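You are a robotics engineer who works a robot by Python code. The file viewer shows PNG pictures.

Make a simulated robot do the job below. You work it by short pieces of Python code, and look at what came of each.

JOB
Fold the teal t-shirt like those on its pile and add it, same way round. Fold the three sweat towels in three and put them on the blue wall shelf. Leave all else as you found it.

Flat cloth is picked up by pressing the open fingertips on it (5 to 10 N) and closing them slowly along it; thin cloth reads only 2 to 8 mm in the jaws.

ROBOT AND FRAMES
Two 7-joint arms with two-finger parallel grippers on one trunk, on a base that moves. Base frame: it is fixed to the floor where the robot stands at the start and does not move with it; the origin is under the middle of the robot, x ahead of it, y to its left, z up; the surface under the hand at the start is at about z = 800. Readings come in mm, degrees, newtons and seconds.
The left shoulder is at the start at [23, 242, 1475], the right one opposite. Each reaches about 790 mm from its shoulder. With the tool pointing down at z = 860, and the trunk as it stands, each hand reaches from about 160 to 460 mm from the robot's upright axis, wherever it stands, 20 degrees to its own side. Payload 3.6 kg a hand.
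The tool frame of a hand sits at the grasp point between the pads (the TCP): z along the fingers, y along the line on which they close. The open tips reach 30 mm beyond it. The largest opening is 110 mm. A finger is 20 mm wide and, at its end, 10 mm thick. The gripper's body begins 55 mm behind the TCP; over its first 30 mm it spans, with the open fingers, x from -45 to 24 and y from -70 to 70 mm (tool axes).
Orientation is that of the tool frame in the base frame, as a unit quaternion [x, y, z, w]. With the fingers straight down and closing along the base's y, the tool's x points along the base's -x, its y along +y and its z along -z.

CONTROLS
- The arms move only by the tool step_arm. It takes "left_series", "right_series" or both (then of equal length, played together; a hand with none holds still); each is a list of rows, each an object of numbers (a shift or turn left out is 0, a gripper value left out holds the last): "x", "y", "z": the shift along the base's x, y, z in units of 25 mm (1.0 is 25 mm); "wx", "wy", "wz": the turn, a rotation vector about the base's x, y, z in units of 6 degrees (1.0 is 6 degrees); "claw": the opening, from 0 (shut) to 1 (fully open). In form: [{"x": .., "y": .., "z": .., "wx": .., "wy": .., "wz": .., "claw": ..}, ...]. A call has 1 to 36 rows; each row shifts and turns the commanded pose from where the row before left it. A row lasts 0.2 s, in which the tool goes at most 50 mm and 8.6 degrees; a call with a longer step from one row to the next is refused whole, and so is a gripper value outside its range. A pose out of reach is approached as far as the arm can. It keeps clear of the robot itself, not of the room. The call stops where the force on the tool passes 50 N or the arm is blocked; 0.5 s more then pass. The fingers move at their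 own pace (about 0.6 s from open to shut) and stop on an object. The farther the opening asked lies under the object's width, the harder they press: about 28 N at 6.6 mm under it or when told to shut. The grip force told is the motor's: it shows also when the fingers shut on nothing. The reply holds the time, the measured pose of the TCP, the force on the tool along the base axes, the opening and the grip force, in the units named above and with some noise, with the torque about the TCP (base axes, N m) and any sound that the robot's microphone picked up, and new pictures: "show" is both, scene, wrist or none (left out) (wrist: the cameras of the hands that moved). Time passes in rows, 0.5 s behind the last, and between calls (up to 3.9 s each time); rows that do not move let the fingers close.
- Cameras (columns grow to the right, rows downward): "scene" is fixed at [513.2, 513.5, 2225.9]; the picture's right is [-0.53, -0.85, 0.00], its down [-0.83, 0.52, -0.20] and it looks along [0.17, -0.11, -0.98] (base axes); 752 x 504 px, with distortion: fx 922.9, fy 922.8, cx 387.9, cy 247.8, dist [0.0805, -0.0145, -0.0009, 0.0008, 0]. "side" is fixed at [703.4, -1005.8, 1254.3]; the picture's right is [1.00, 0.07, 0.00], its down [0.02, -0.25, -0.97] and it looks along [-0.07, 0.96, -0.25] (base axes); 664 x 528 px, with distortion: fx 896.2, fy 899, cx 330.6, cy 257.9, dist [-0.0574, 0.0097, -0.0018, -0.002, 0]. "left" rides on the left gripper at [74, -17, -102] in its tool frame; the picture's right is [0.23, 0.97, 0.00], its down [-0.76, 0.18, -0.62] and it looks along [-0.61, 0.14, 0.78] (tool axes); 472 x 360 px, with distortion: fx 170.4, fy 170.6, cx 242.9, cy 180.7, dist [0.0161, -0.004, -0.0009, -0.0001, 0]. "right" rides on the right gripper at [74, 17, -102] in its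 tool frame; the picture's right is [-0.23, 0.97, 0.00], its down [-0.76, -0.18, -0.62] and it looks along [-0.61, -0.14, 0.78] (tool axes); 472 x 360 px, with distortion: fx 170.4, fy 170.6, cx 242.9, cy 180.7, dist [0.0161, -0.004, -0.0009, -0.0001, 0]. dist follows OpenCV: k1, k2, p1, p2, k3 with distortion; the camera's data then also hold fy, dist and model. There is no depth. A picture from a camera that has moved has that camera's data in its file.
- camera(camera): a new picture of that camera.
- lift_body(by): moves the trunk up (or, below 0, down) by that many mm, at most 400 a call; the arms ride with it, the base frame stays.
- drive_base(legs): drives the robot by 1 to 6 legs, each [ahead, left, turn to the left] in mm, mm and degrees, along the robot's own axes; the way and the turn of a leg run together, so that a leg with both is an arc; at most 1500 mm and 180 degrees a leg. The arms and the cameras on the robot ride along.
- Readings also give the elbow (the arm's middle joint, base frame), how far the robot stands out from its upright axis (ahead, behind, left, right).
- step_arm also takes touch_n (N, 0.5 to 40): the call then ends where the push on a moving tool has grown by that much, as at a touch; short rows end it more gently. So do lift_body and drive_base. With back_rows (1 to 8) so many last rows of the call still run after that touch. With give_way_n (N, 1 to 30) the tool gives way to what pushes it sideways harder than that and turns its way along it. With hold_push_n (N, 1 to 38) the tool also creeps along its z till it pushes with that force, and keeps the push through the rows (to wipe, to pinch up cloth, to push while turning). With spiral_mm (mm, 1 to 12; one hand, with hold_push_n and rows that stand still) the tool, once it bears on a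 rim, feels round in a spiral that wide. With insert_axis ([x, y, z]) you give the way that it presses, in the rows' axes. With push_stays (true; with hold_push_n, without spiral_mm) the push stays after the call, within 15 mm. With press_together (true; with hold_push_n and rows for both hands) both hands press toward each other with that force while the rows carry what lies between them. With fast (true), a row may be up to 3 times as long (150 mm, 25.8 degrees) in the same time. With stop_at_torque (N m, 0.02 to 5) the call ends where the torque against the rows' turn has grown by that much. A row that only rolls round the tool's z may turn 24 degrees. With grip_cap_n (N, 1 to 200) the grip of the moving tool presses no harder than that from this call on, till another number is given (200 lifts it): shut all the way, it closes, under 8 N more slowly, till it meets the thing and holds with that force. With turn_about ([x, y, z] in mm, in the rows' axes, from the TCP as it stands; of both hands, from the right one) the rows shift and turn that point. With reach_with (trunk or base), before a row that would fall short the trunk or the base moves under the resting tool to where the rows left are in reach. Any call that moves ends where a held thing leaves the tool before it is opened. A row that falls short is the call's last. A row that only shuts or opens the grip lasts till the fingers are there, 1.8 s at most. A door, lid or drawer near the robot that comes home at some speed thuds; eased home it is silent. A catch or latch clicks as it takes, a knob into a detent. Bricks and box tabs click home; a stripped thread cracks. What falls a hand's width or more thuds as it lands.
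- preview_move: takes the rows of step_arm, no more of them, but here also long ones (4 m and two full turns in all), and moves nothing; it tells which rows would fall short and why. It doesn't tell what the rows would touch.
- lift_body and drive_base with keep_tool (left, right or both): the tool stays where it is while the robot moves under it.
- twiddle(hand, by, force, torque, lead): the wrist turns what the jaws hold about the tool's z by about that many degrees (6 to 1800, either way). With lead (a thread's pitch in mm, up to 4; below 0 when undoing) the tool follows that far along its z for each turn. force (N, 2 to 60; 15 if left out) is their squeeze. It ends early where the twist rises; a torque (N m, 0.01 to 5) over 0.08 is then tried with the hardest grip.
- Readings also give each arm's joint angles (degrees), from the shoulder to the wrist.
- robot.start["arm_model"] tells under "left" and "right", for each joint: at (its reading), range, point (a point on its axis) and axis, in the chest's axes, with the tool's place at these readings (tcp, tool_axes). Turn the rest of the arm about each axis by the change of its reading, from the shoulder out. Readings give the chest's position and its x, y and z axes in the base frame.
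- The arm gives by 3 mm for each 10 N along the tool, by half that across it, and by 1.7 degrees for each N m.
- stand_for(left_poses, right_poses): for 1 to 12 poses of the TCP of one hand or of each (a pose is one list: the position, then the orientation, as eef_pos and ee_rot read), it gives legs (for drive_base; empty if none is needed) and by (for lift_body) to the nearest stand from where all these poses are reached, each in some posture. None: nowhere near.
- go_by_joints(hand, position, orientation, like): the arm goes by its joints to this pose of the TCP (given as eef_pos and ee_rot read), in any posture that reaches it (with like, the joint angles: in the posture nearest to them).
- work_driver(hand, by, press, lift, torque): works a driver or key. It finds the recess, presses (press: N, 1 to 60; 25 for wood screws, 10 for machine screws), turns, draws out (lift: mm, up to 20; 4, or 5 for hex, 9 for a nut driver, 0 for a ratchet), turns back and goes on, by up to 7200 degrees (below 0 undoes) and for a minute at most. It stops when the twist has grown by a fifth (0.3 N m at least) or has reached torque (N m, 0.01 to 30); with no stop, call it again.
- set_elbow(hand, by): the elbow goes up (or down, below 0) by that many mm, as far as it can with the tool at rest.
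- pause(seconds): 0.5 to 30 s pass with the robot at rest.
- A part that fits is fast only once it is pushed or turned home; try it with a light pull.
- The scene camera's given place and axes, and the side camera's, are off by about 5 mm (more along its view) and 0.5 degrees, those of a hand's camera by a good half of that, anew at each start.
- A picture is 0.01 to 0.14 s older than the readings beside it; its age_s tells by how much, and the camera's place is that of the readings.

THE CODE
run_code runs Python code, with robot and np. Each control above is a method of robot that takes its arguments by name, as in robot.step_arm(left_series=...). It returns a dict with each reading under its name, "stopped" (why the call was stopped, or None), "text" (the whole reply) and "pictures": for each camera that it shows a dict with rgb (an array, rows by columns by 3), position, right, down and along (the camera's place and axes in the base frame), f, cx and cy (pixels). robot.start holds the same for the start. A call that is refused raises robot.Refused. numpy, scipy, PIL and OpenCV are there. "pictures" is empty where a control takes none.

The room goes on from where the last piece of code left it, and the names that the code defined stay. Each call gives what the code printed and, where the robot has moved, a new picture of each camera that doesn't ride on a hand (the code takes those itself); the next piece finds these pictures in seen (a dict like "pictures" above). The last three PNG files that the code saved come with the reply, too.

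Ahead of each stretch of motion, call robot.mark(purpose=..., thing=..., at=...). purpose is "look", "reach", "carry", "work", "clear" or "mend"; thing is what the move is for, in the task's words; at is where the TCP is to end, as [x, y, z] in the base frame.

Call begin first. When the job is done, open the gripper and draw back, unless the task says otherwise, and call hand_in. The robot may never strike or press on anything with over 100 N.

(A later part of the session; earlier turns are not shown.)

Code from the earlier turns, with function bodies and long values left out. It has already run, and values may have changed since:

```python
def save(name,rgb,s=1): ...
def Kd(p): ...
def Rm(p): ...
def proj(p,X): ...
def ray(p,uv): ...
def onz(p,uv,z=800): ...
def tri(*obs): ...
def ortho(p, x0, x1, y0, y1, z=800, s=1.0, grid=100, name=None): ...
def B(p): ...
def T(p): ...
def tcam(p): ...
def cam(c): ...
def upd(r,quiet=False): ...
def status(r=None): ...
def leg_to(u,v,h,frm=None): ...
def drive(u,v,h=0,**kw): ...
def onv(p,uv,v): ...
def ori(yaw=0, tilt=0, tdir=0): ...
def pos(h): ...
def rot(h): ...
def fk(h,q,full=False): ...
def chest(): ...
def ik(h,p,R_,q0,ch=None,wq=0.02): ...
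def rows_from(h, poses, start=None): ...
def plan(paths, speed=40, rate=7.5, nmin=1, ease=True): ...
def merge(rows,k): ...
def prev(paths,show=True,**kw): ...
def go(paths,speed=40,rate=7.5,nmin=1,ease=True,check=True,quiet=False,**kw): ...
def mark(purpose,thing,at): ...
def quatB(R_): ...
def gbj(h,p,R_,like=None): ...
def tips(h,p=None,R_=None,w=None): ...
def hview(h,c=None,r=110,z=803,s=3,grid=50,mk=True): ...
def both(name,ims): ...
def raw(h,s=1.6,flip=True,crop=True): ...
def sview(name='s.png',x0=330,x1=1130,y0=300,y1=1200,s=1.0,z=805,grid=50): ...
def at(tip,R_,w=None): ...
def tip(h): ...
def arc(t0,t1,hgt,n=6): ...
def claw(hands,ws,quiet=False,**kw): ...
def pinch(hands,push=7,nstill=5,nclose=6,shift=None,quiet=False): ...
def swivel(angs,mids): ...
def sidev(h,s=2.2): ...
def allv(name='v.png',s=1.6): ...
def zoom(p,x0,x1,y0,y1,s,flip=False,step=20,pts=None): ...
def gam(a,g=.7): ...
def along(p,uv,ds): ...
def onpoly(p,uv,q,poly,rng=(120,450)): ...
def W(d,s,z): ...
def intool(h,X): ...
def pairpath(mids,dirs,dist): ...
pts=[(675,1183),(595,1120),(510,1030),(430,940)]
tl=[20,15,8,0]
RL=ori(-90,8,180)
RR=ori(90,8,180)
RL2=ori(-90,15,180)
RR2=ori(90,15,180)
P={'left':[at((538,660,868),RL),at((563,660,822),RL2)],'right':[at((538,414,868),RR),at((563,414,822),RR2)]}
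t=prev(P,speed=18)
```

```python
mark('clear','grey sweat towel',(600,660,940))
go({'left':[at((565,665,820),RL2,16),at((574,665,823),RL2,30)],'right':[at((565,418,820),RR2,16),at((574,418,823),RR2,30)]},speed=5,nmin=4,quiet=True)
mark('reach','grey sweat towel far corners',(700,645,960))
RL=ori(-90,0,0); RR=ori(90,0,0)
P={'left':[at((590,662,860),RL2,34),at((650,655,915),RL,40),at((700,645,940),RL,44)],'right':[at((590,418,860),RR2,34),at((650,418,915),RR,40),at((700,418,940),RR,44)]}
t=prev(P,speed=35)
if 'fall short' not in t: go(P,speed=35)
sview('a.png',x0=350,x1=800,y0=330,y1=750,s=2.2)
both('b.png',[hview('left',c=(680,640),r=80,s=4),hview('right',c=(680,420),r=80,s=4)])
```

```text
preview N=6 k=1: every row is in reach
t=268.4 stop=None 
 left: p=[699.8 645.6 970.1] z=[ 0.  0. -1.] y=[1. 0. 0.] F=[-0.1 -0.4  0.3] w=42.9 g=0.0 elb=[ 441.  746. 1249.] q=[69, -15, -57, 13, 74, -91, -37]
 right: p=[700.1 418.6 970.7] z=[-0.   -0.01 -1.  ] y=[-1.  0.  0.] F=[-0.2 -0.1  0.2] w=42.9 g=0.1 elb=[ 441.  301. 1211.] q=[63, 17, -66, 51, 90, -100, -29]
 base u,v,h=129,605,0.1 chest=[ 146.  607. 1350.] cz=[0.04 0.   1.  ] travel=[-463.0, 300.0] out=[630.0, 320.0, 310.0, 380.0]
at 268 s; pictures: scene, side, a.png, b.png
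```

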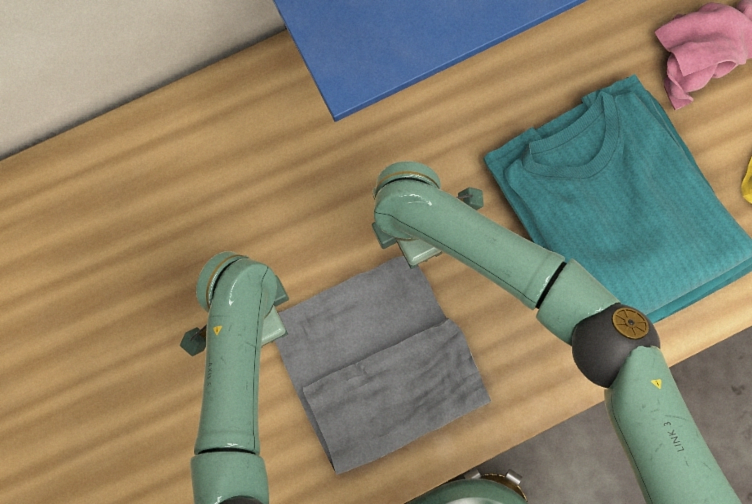

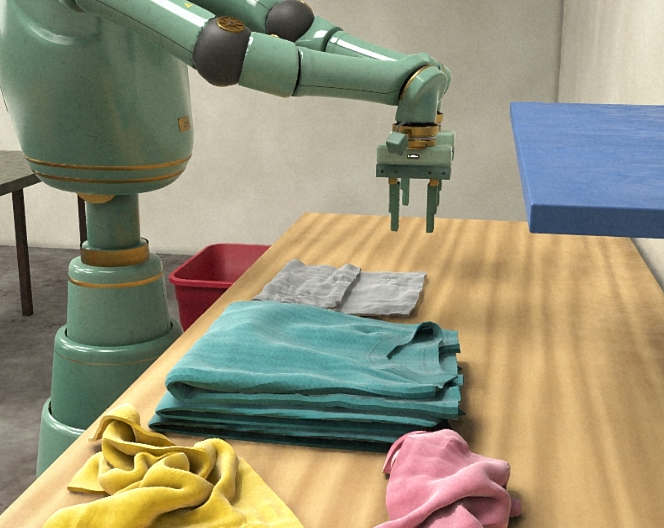

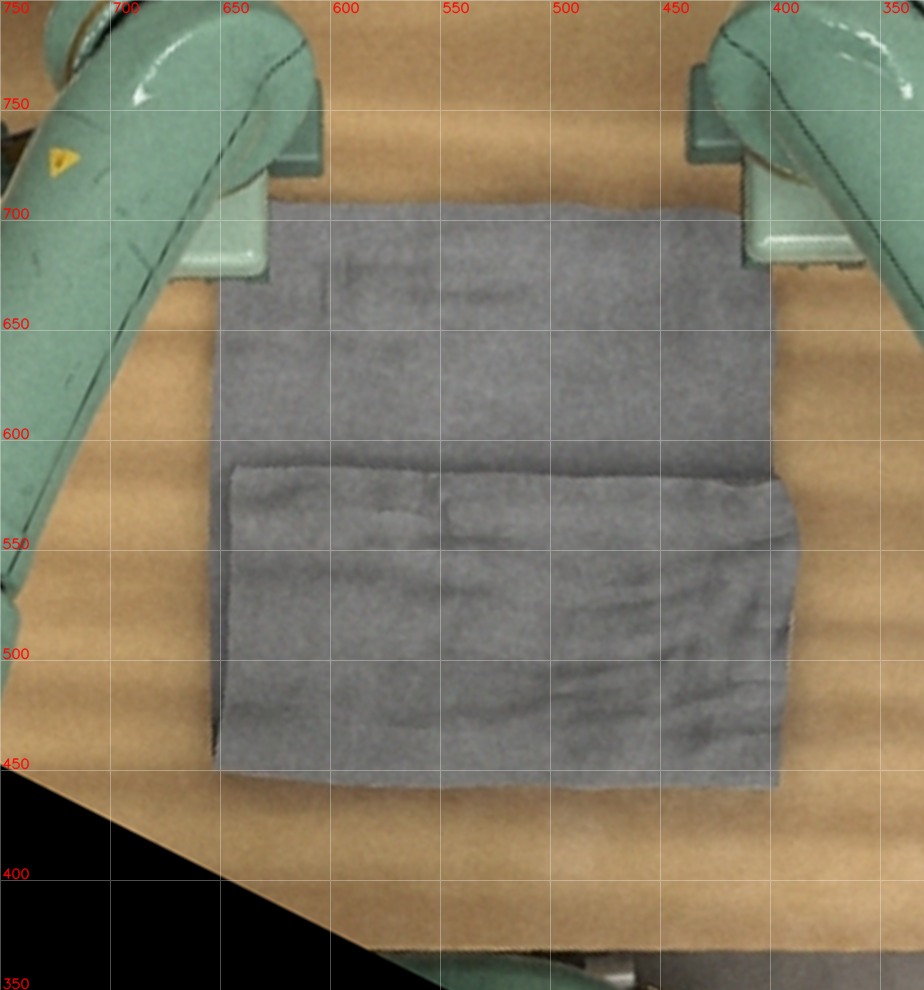

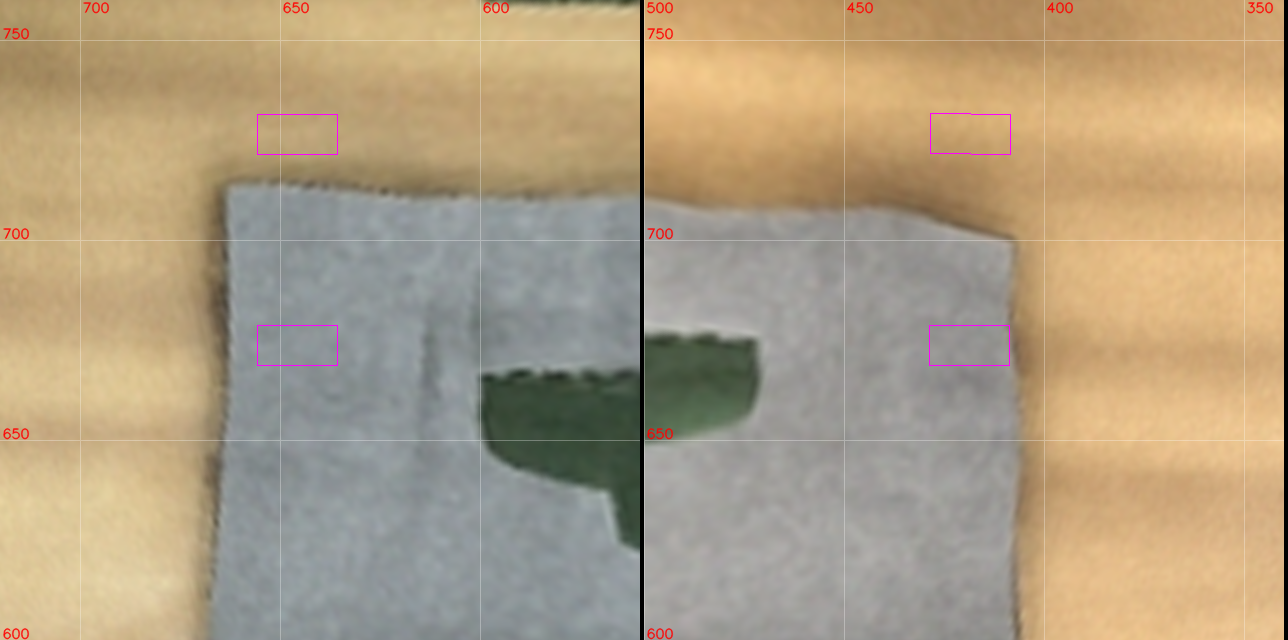

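```python
mark('reach','grey sweat towel far corners',(707,648,833))
upd(robot.lift_body(by=-100),True)
go({'left':[at((707,649,812),RL,43)],'right':[at((698,422,812),RR,43)]},speed=15)
r=pinch(['left','right'],push=6,nstill=4,nclose=6,shift={'left':[-13,0,0],'right':[-13,0,0]})
both('b.png',[sidev('left'),sidev('right')])
```

```text
t=271.4 stop=None 
 left: p=[707.4 648.2 841.1] z=[-0.    0.01 -1.  ] y=[ 1. -0. -0.] F=[0.3 0.  1. ] w=42.9 g=0.0 elb=[ 450.  753. 1114.] q=[64, -16, -26, 20, 43, -95, -38]
 right: p=[698.5 421.6 841. ] z=[ 0.  0. -1.] y=[-1. -0. -0.] F=[ 0.2 -0.4  0.4] w=42.9 g=0.2 elb=[ 438.  300. 1070.] q=[57, 17, -54, 56, 80, -104, -28]
 base u,v,h=129,605,0.1 chest=[ 166.  607. 1249.] cz=[0.1 0.  1. ] travel=[-363.0, 400.0] out=[640.0, 320.0, 310.0, 390.0]
t=273.9 stop=None 
 left: p=[695.7 648.3 835.9] z=[ 0. -0. -1.] y=[1. 0. 0.] F=[ 2.  -0.1  6.2] w=7.6 g=3.2 elb=[ 435.  764. 1081.] q=[57, -14, -25, 33, 43, -102, -33]
 right: p=[686.5 422.  832.4] z=[ 0.01  0.01 -1.  ] y=[-1.   -0.   -0.01] F=[ 1.8 -0.2  6.4] w=2.4 g=26.7 elb=[ 430.  292. 1062.] q=[55, 18, -54, 60, 80, -103, -27]
 base u,v,h=129,605,0.1 chest=[ 165.  608. 1249.] cz=[0.1 0.  1. ] travel=[-363.0, 400.0] out=[620.0, 320.0, 310.0, 400.0]
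at 274 s; pictures: scene, side, b.png
```

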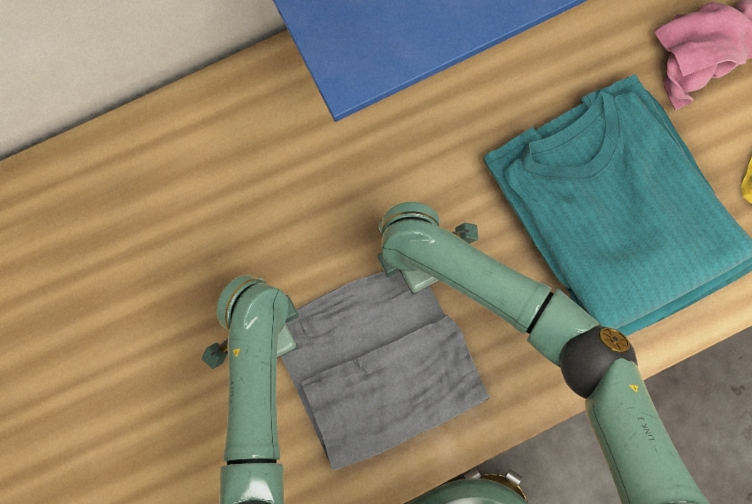

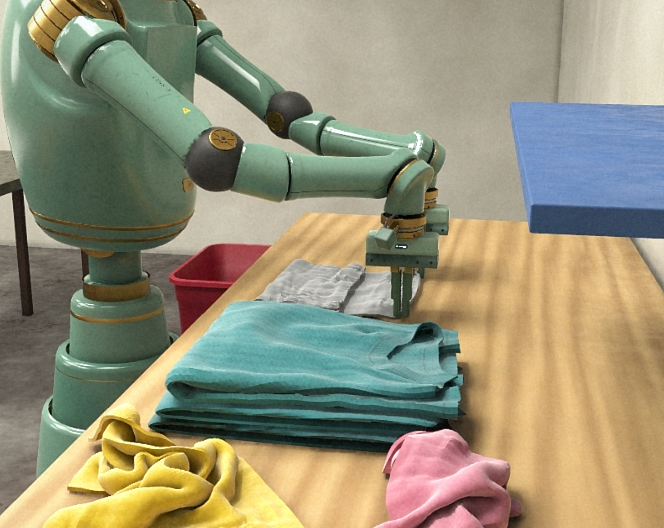

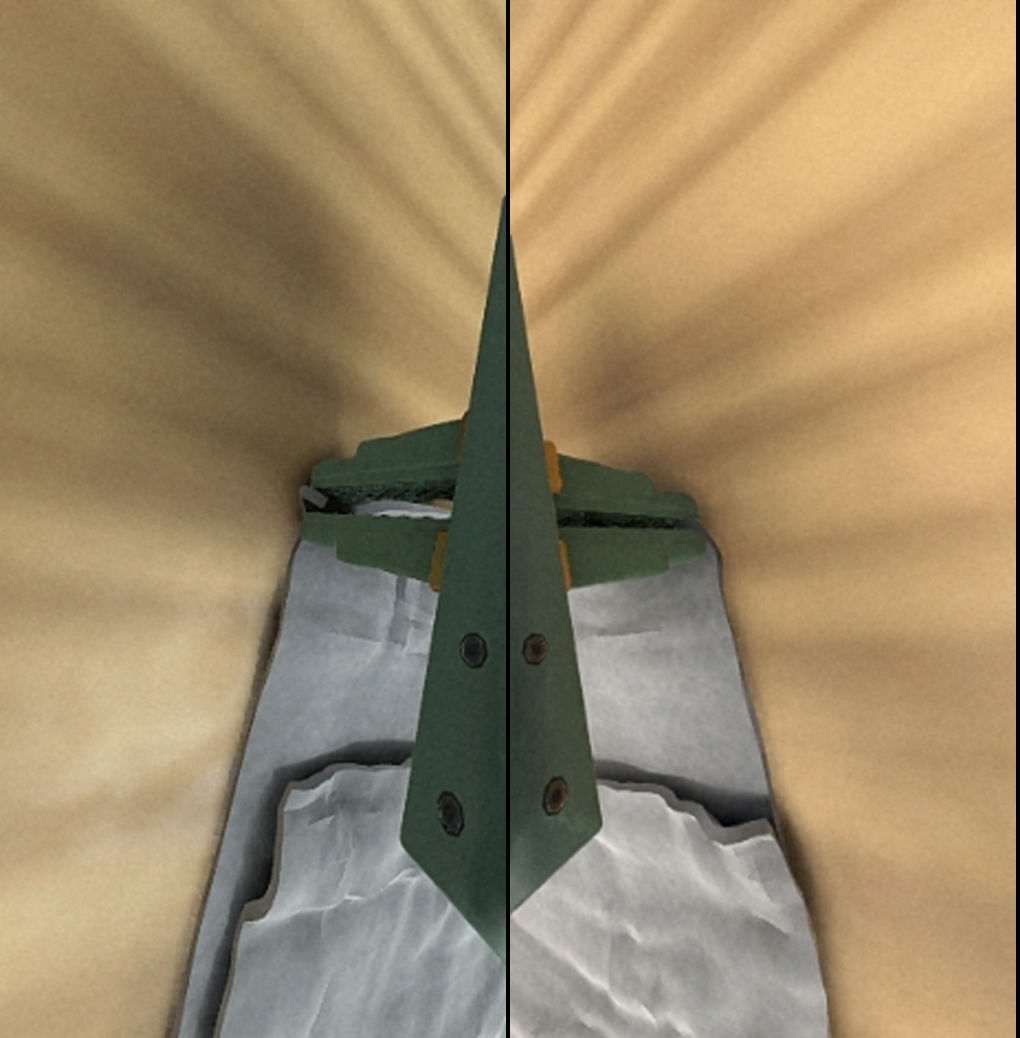

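```python
r=robot.camera(camera='left'); print(r['text'][:900])
p=cam('left'); both('b.png',[zoom(p,180,280,90,170,7,flip=True),zoom(cam('right'),200,300,90,170,7,flip=True)])
sview('a.png',x0=400,x1=800,y0=330,y1=750,s=2.2)
```

```text
taken
at 274 s; pictures: b.png, a.png
```

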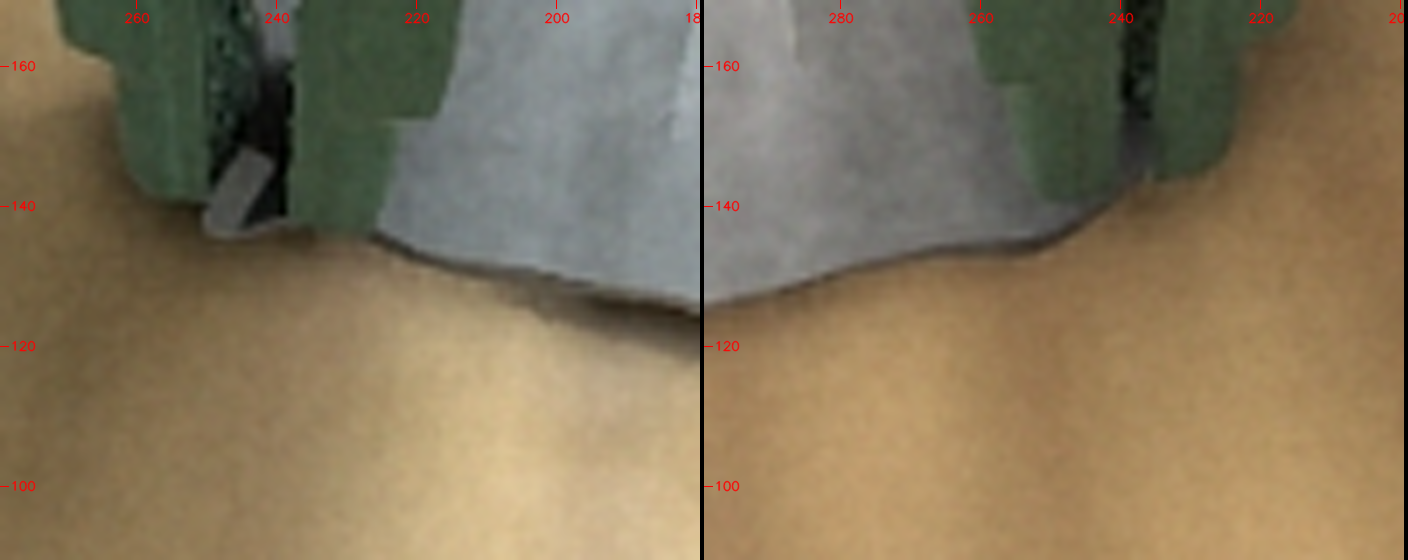

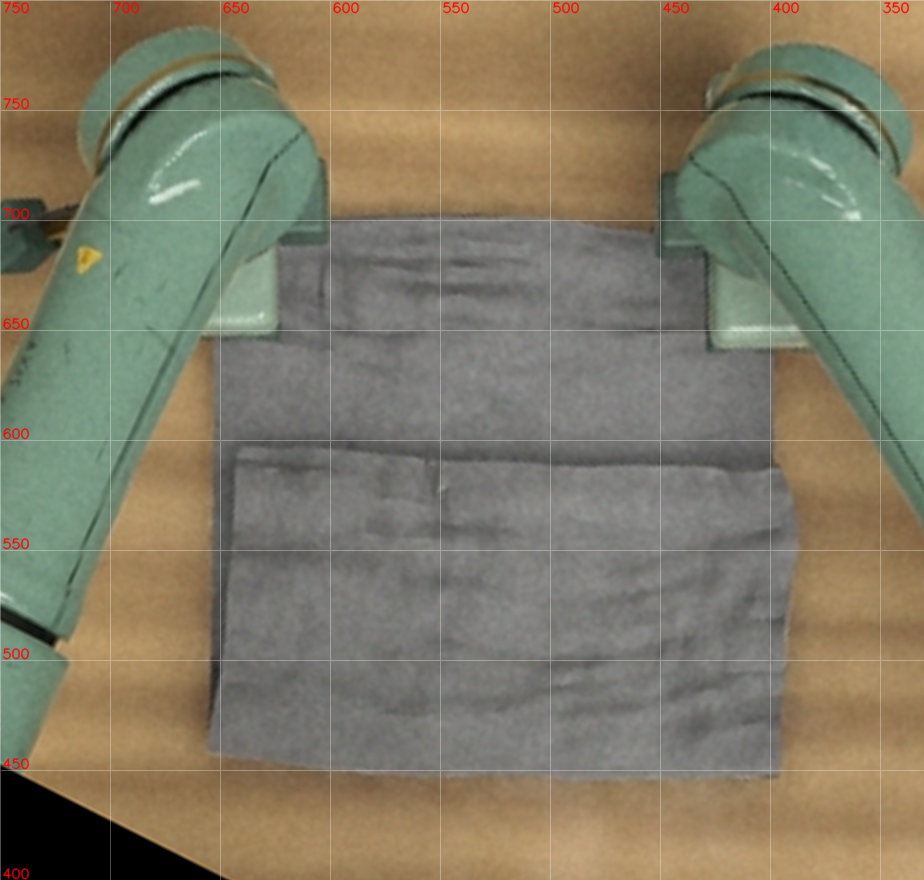

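```python
r=upd(robot.step_arm(left_series=[dict(x=0.0,claw=0.0) for _ in range(3)],hold_push_n=4))
p=cam('left'); both('b.png',[zoom(p,180,280,90,170,7,flip=True)])
```

```text
t=274.7 stop=None 
 left: p=[695.  648.5 836.3] z=[ 0.   -0.01 -1.  ] y=[1. 0. 0.] F=[-0.3 -0.2  5.4] w=3.0 g=23.2 elb=[ 433.  765. 1079.] q=[56, -14, -25, 34, 43, -102, -33]
 right: p=[686.5 422.  832.4] z=[ 0.01  0.01 -1.  ] y=[-1.   -0.   -0.01] F=[ 1.9 -0.   5.8] w=2.4 g=27.3 elb=[ 429.  292. 1062.] q=[55, 18, -54, 60, 80, -103, -27]
 base u,v,h=129,605,0.1 chest=[ 165.  608. 1249.] cz=[0.1 0.  1. ] travel=[-363.0, 400.0] out=[620.0, 320.0, 310.0, 400.0]
at 275 s; pictures: scene, side, b.png
```

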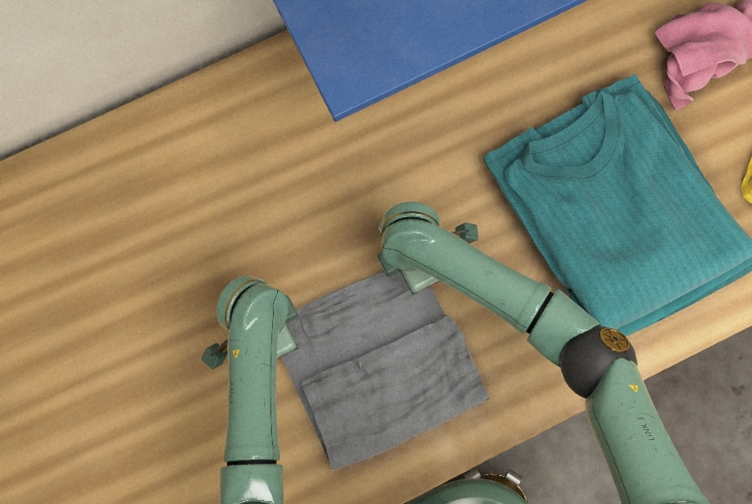

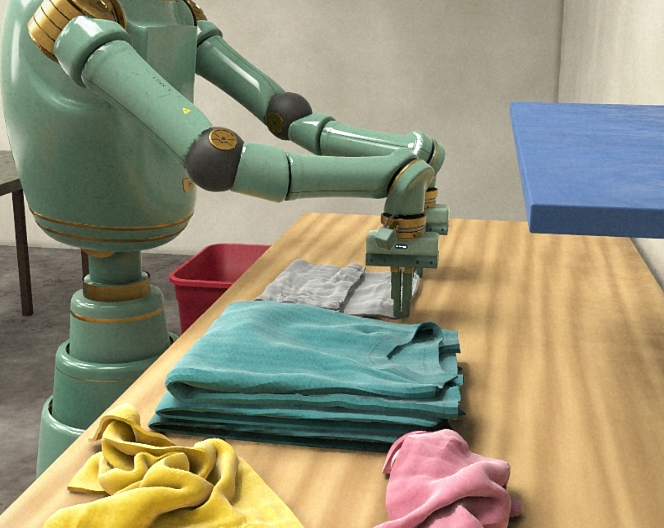

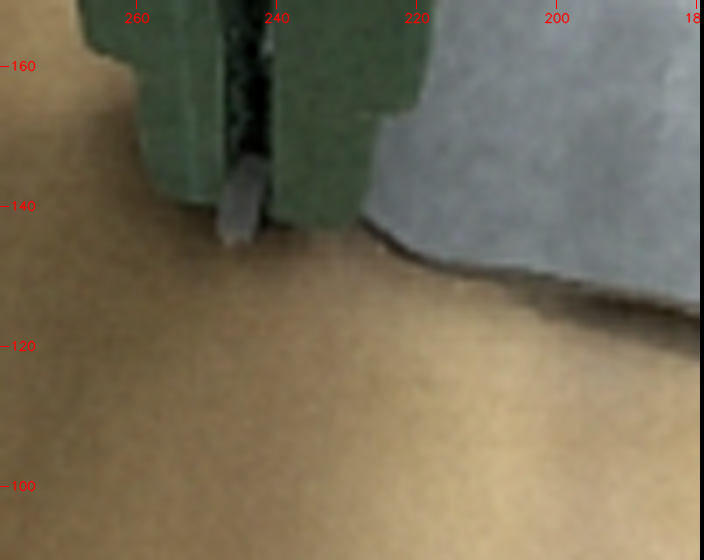

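```python
mark('work','grey sweat towel',(495,648,850))
pl=[(688,835,0),(655,876,4),(600,893,10),(545,872,16),(510,828,22)]
P={'left':[at((u,648,z),ori(-90,t,0)) for u,z,t in pl],'right':[at((u-6+ (4 if i>2 else 0),421,z-2),ori(90,t,0)) for i,(u,z,t) in enumerate(pl)]}
go(P,speed=22)
sview('a.png',x0=400,x1=800,y0=330,y1=750,s=2.2)
both('b.png',[sidev('left'),sidev('right')])
save('c.png',zoom(cam('side'),200,460,170,340,5))
```

```text
t=278.6 stop=None 
 left: p=[497.8 648.6 853.9] z=[ 0.37  0.   -0.93] y=[ 0.93 -0.01  0.37] F=[ 0.  -0.5  0.5] w=2.7 g=22.2 elb=[253. 863. 943.] q=[15, 6, -48, 112, 38, -123, 0]
 right: p=[496.3 420.2 851.1] z=[ 0.37  0.   -0.93] y=[-0.93 -0.01 -0.37] F=[-0.1 -0.  -0.4] w=2.4 g=27.6 elb=[ 293.  163. 1034.] q=[28, 45, -61, 125, 52, -102, 8]
 base u,v,h=129,605,0.1 chest=[ 166.  607. 1249.] cz=[0.1 0.  1. ] travel=[-363.0, 400.0] out=[400.0, 320.0, 330.0, 520.0]
at 279 s; pictures: scene, side, a.png, b.png, c.png
```

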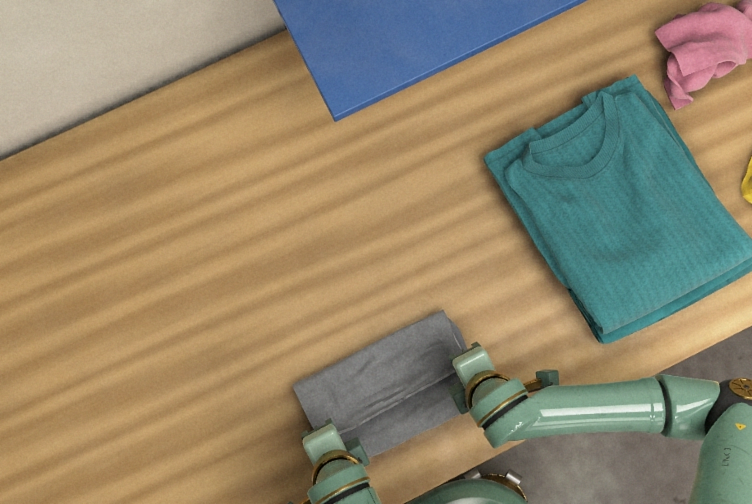

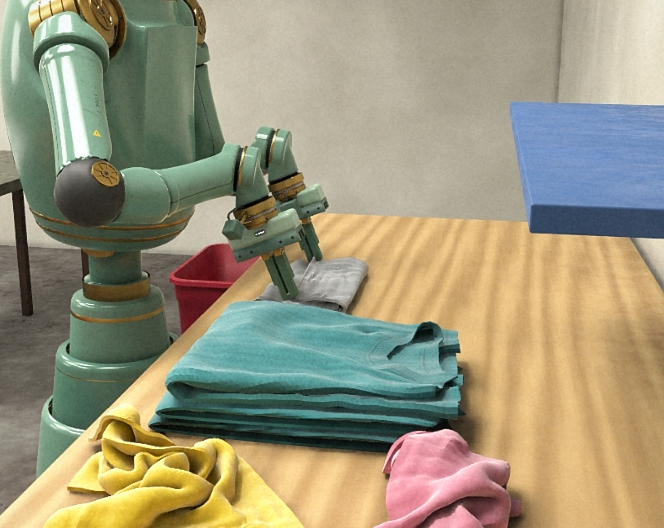

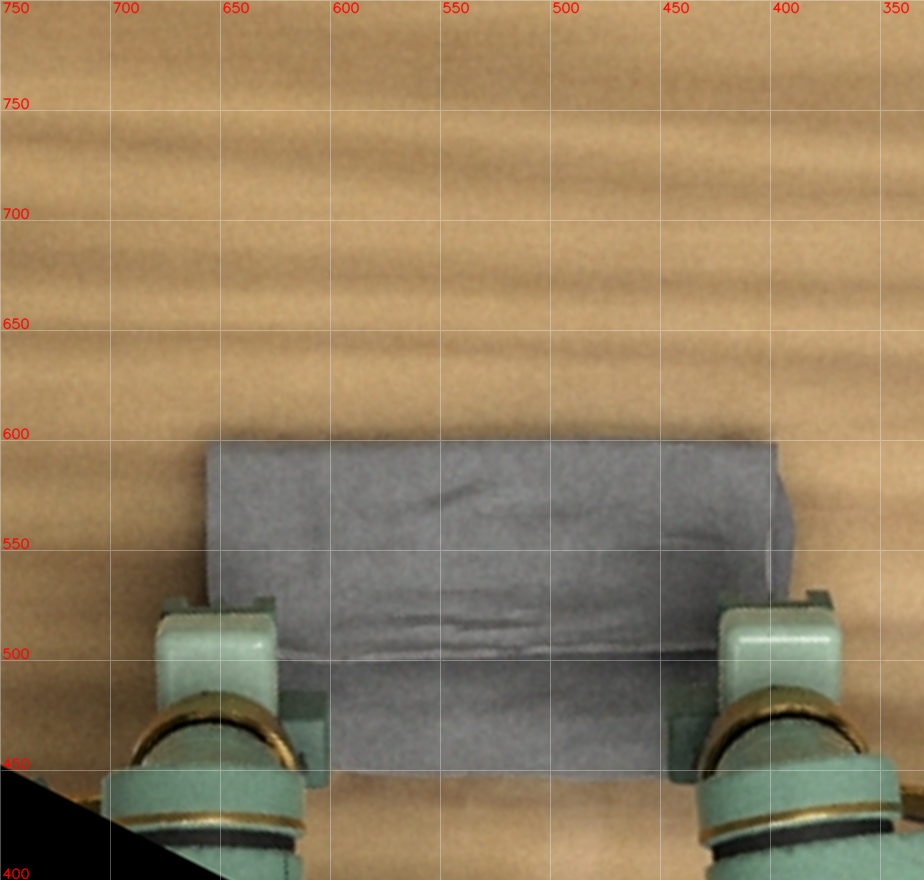

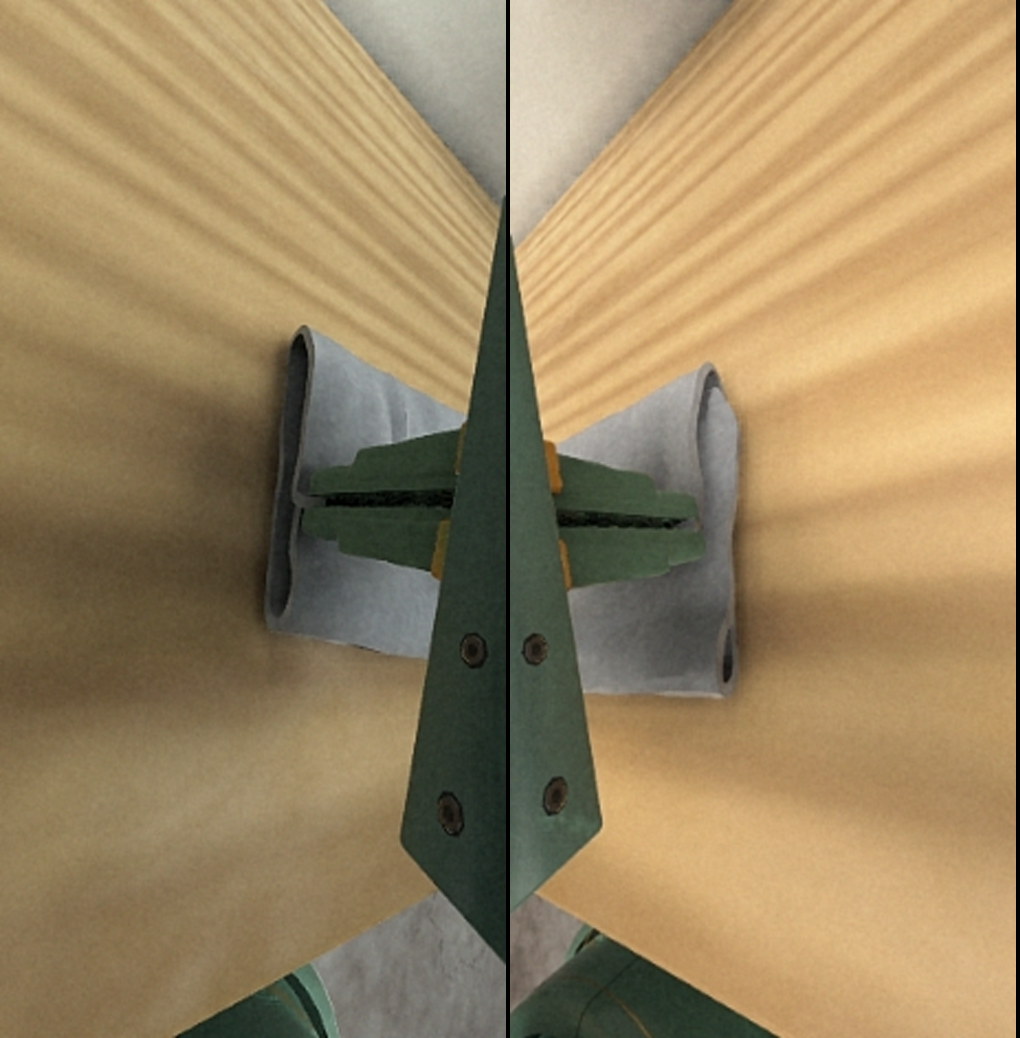

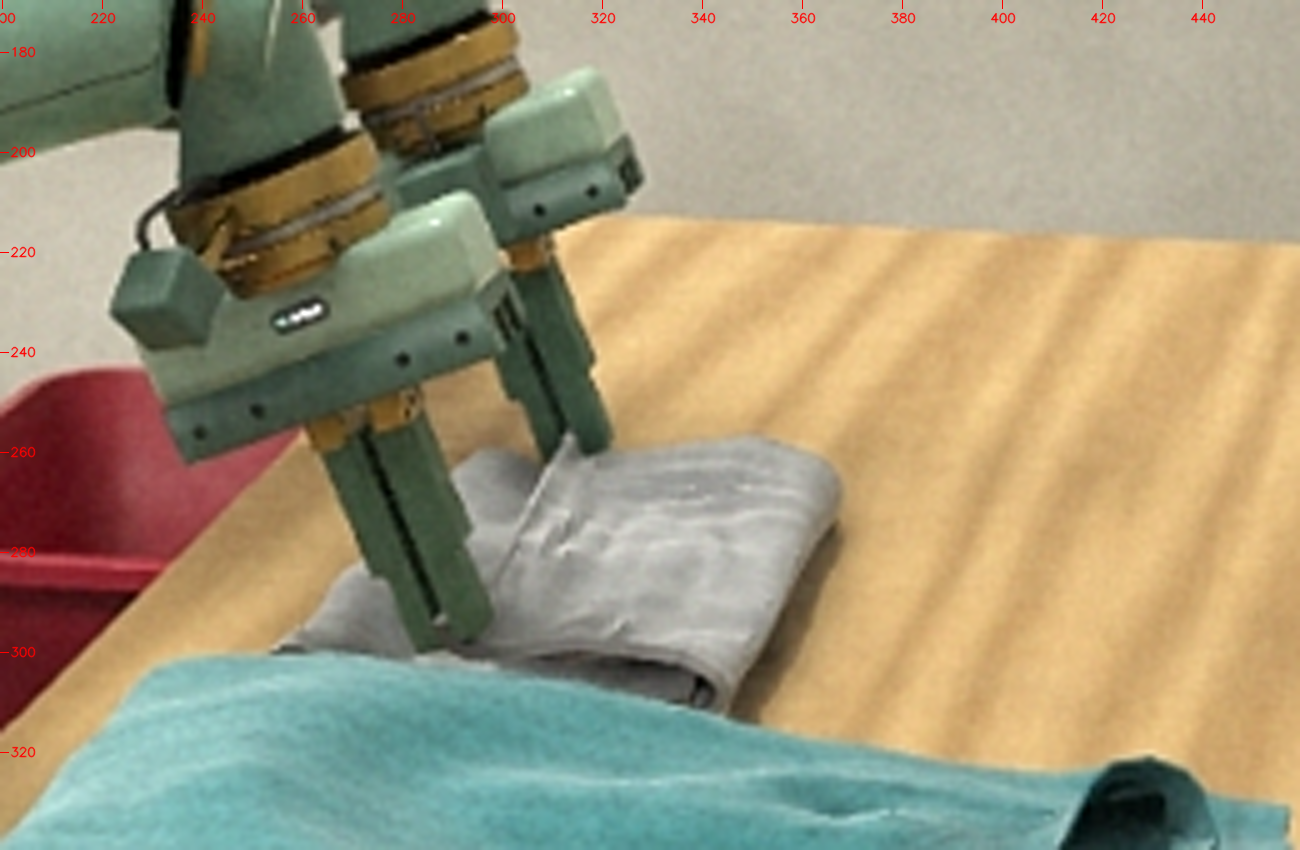

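```python
P={'left':[at((484,648,830),ori(-90,18,0))],'right':[at((482,421,828),ori(90,18,0))]}
go(P,speed=8)
sview('a.png',x0=400,x1=700,y0=330,y1=750,s=2.2)
both('b.png',[sidev('left'),sidev('right')])
save('c.png',zoom(cam('side'),200,460,170,340,5))
```

```text
t=279.8 stop=None 
 left: p=[475.  647.7 858.7] z=[ 0.32  0.   -0.95] y=[0.95 0.   0.32] F=[-0.4 -0.2  0.7] w=2.7 g=22.3 elb=[233. 850. 938.] q=[11, 4, -46, 115, 40, -130, 1]
 right: p=[473.6 421.  856.7] z=[ 0.31  0.   -0.95] y=[-0.95  0.   -0.31] F=[-0.2 -0.2 -0.3] w=2.4 g=26.8 elb=[ 290.  160. 1035.] q=[28, 46, -61, 128, 58, -107, 12]
 base u,v,h=129,605,0.1 chest=[ 166.  607. 1249.] cz=[0.1 0.  1. ] travel=[-363.0, 400.0] out=[380.0, 320.0, 320.0, 520.0]
at 280 s; pictures: scene, side, a.png, b.png, c.png
```

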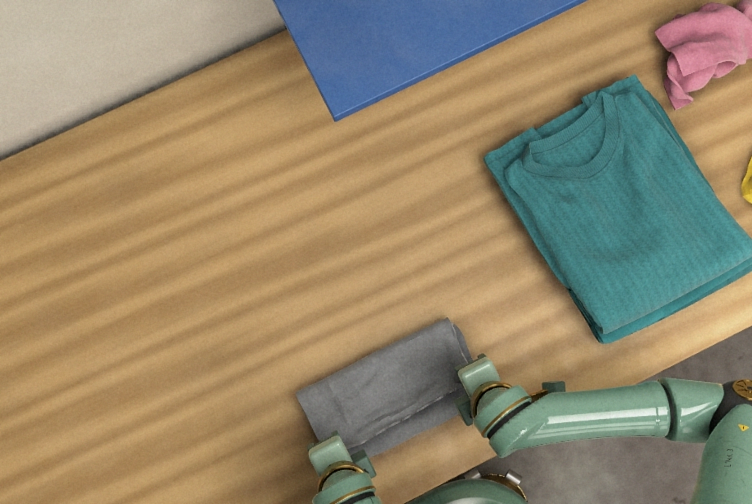

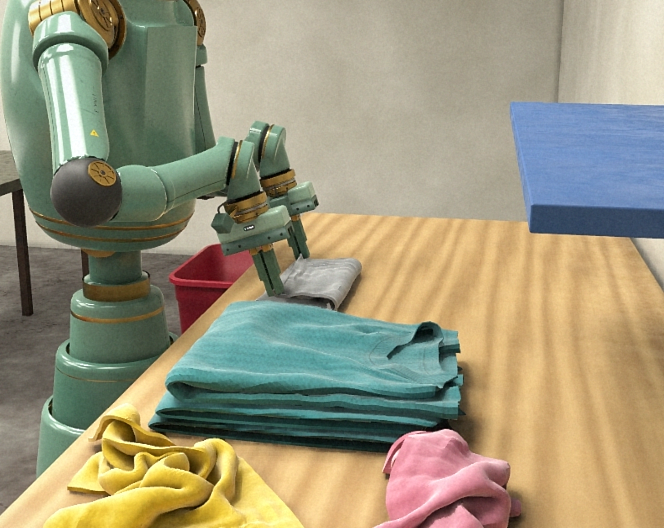

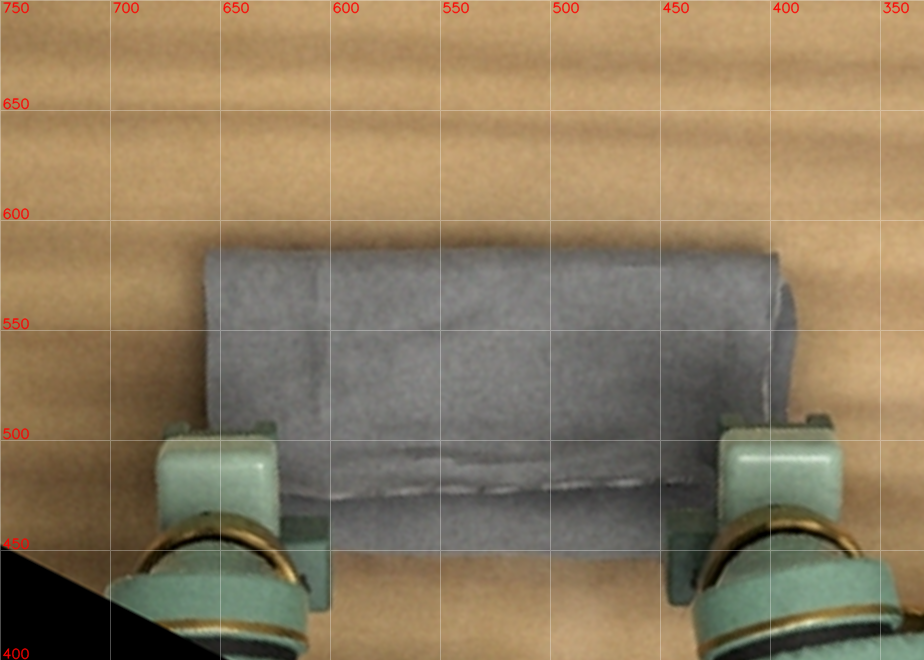

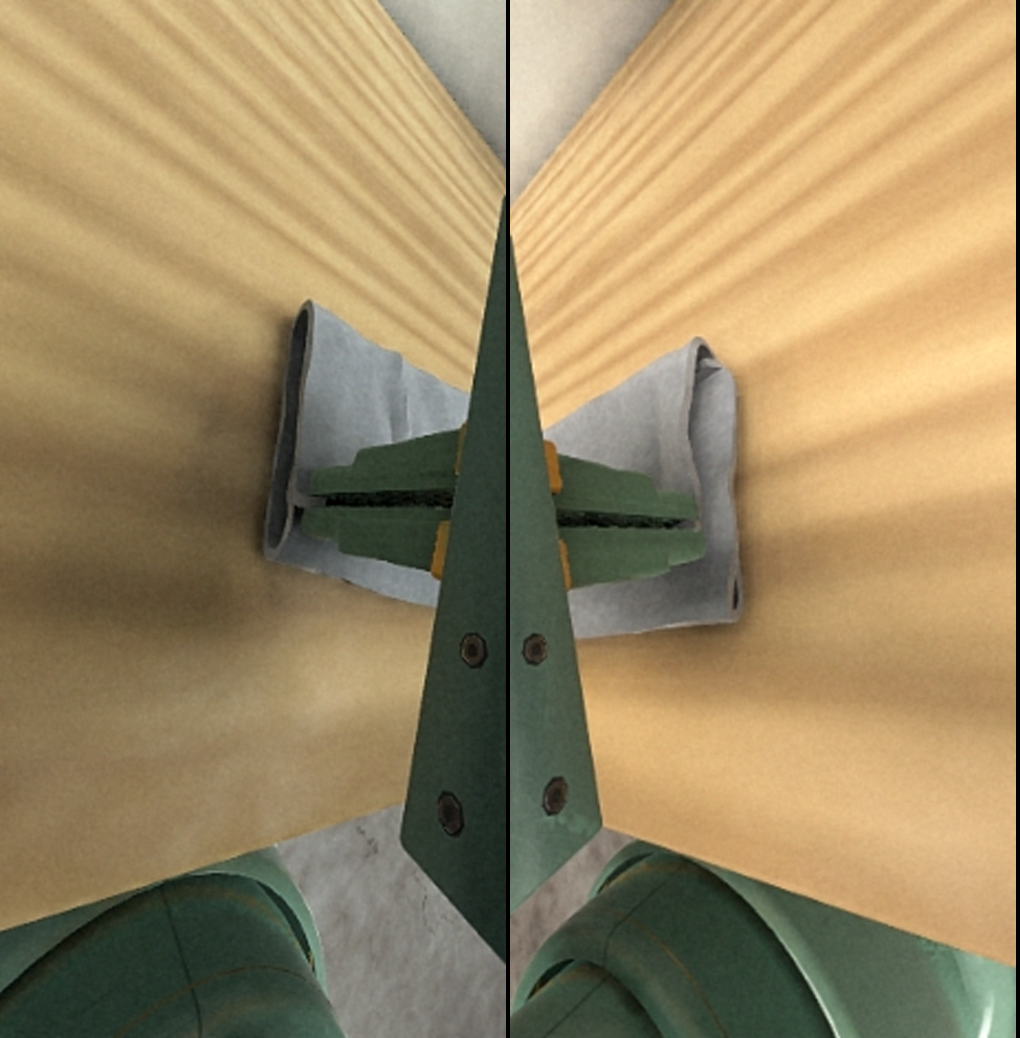

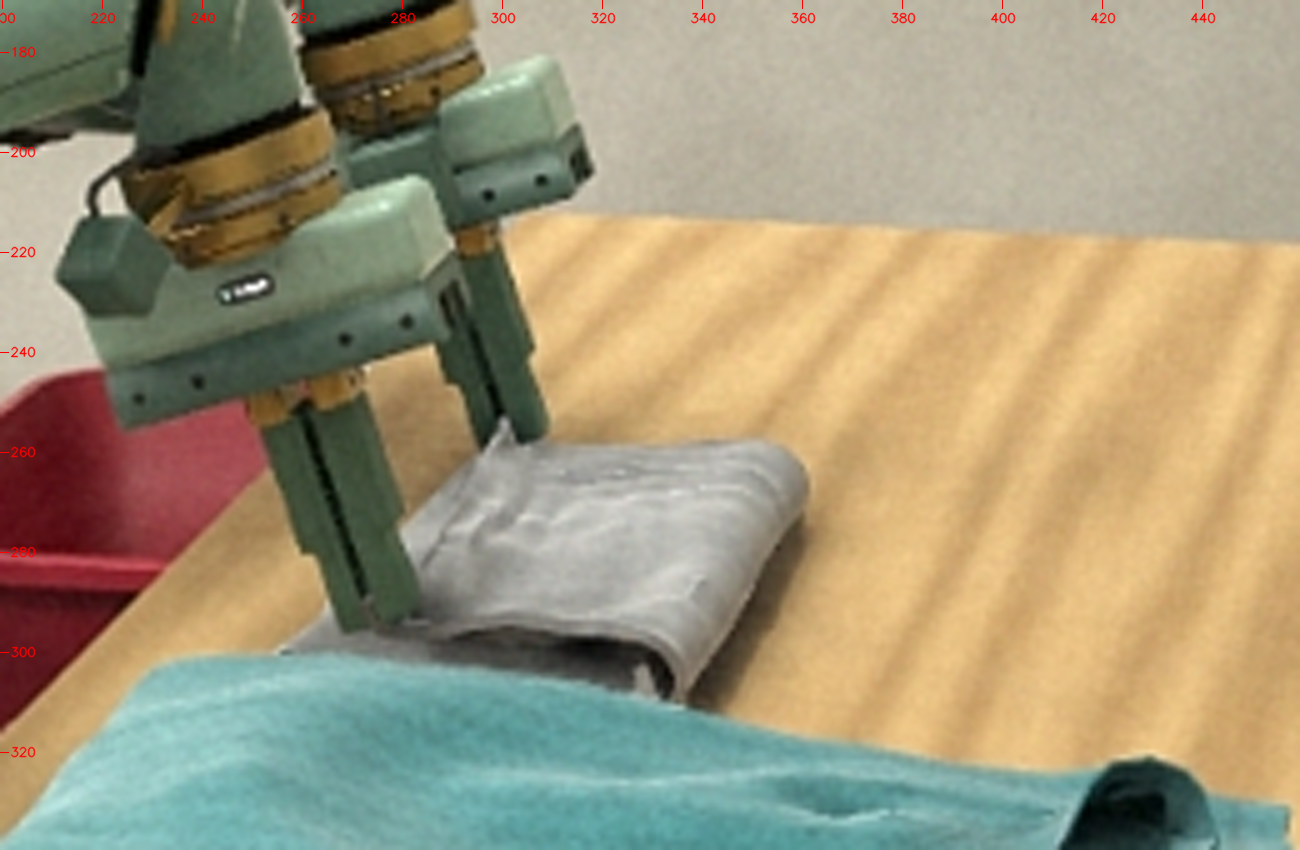

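```python
mark('reach','folded grey sweat towel',(467,641,850))
go({'left':[at((478,647,830),ori(-90,12,0),20),at((467,641,828),ori(-90,0,0),54)],'right':[at((476,421,828),ori(90,12,0),20),at((465,427,826),ori(90,0,0),54)]},speed=10,rate=4,nmin=5)
sview('a.png',x0=400,x1=700,y0=330,y1=750,s=2.2)
both('b.png',[sidev('left',3)[200:1000],sidev('right',3)[300:1100]])
both('c.png',[hview('left',c=(500,640),r=90,s=4,z=812),hview('right',c=(500,420),r=90,s=4,z=812)])
```

```text
t=282.2 stop=None 
 left: p=[467.4 641.  857.8] z=[-0.01 -0.   -1.  ] y=[ 1.    0.   -0.01] F=[0.3 0.  0.9] w=53.7 g=0.0 elb=[365. 907. 999.] q=[40, 15, -67, 107, 87, -132, 31]
 right: p=[464.7 428.1 856.3] z=[-0. -0. -1.] y=[-1. -0.  0.] F=[-0.1 -0.5  0.1] w=53.5 g=0.0 elb=[ 323.  176. 1039.] q=[35, 42, -61, 121, 86, -118, 15]
 base u,v,h=129,605,0.1 chest=[ 166.  608. 1250.] cz=[0.1 0.  1. ] travel=[-363.0, 400.0] out=[400.0, 320.0, 360.0, 500.0]
at 282 s; pictures: scene, side, a.png, b.png, c.png
```

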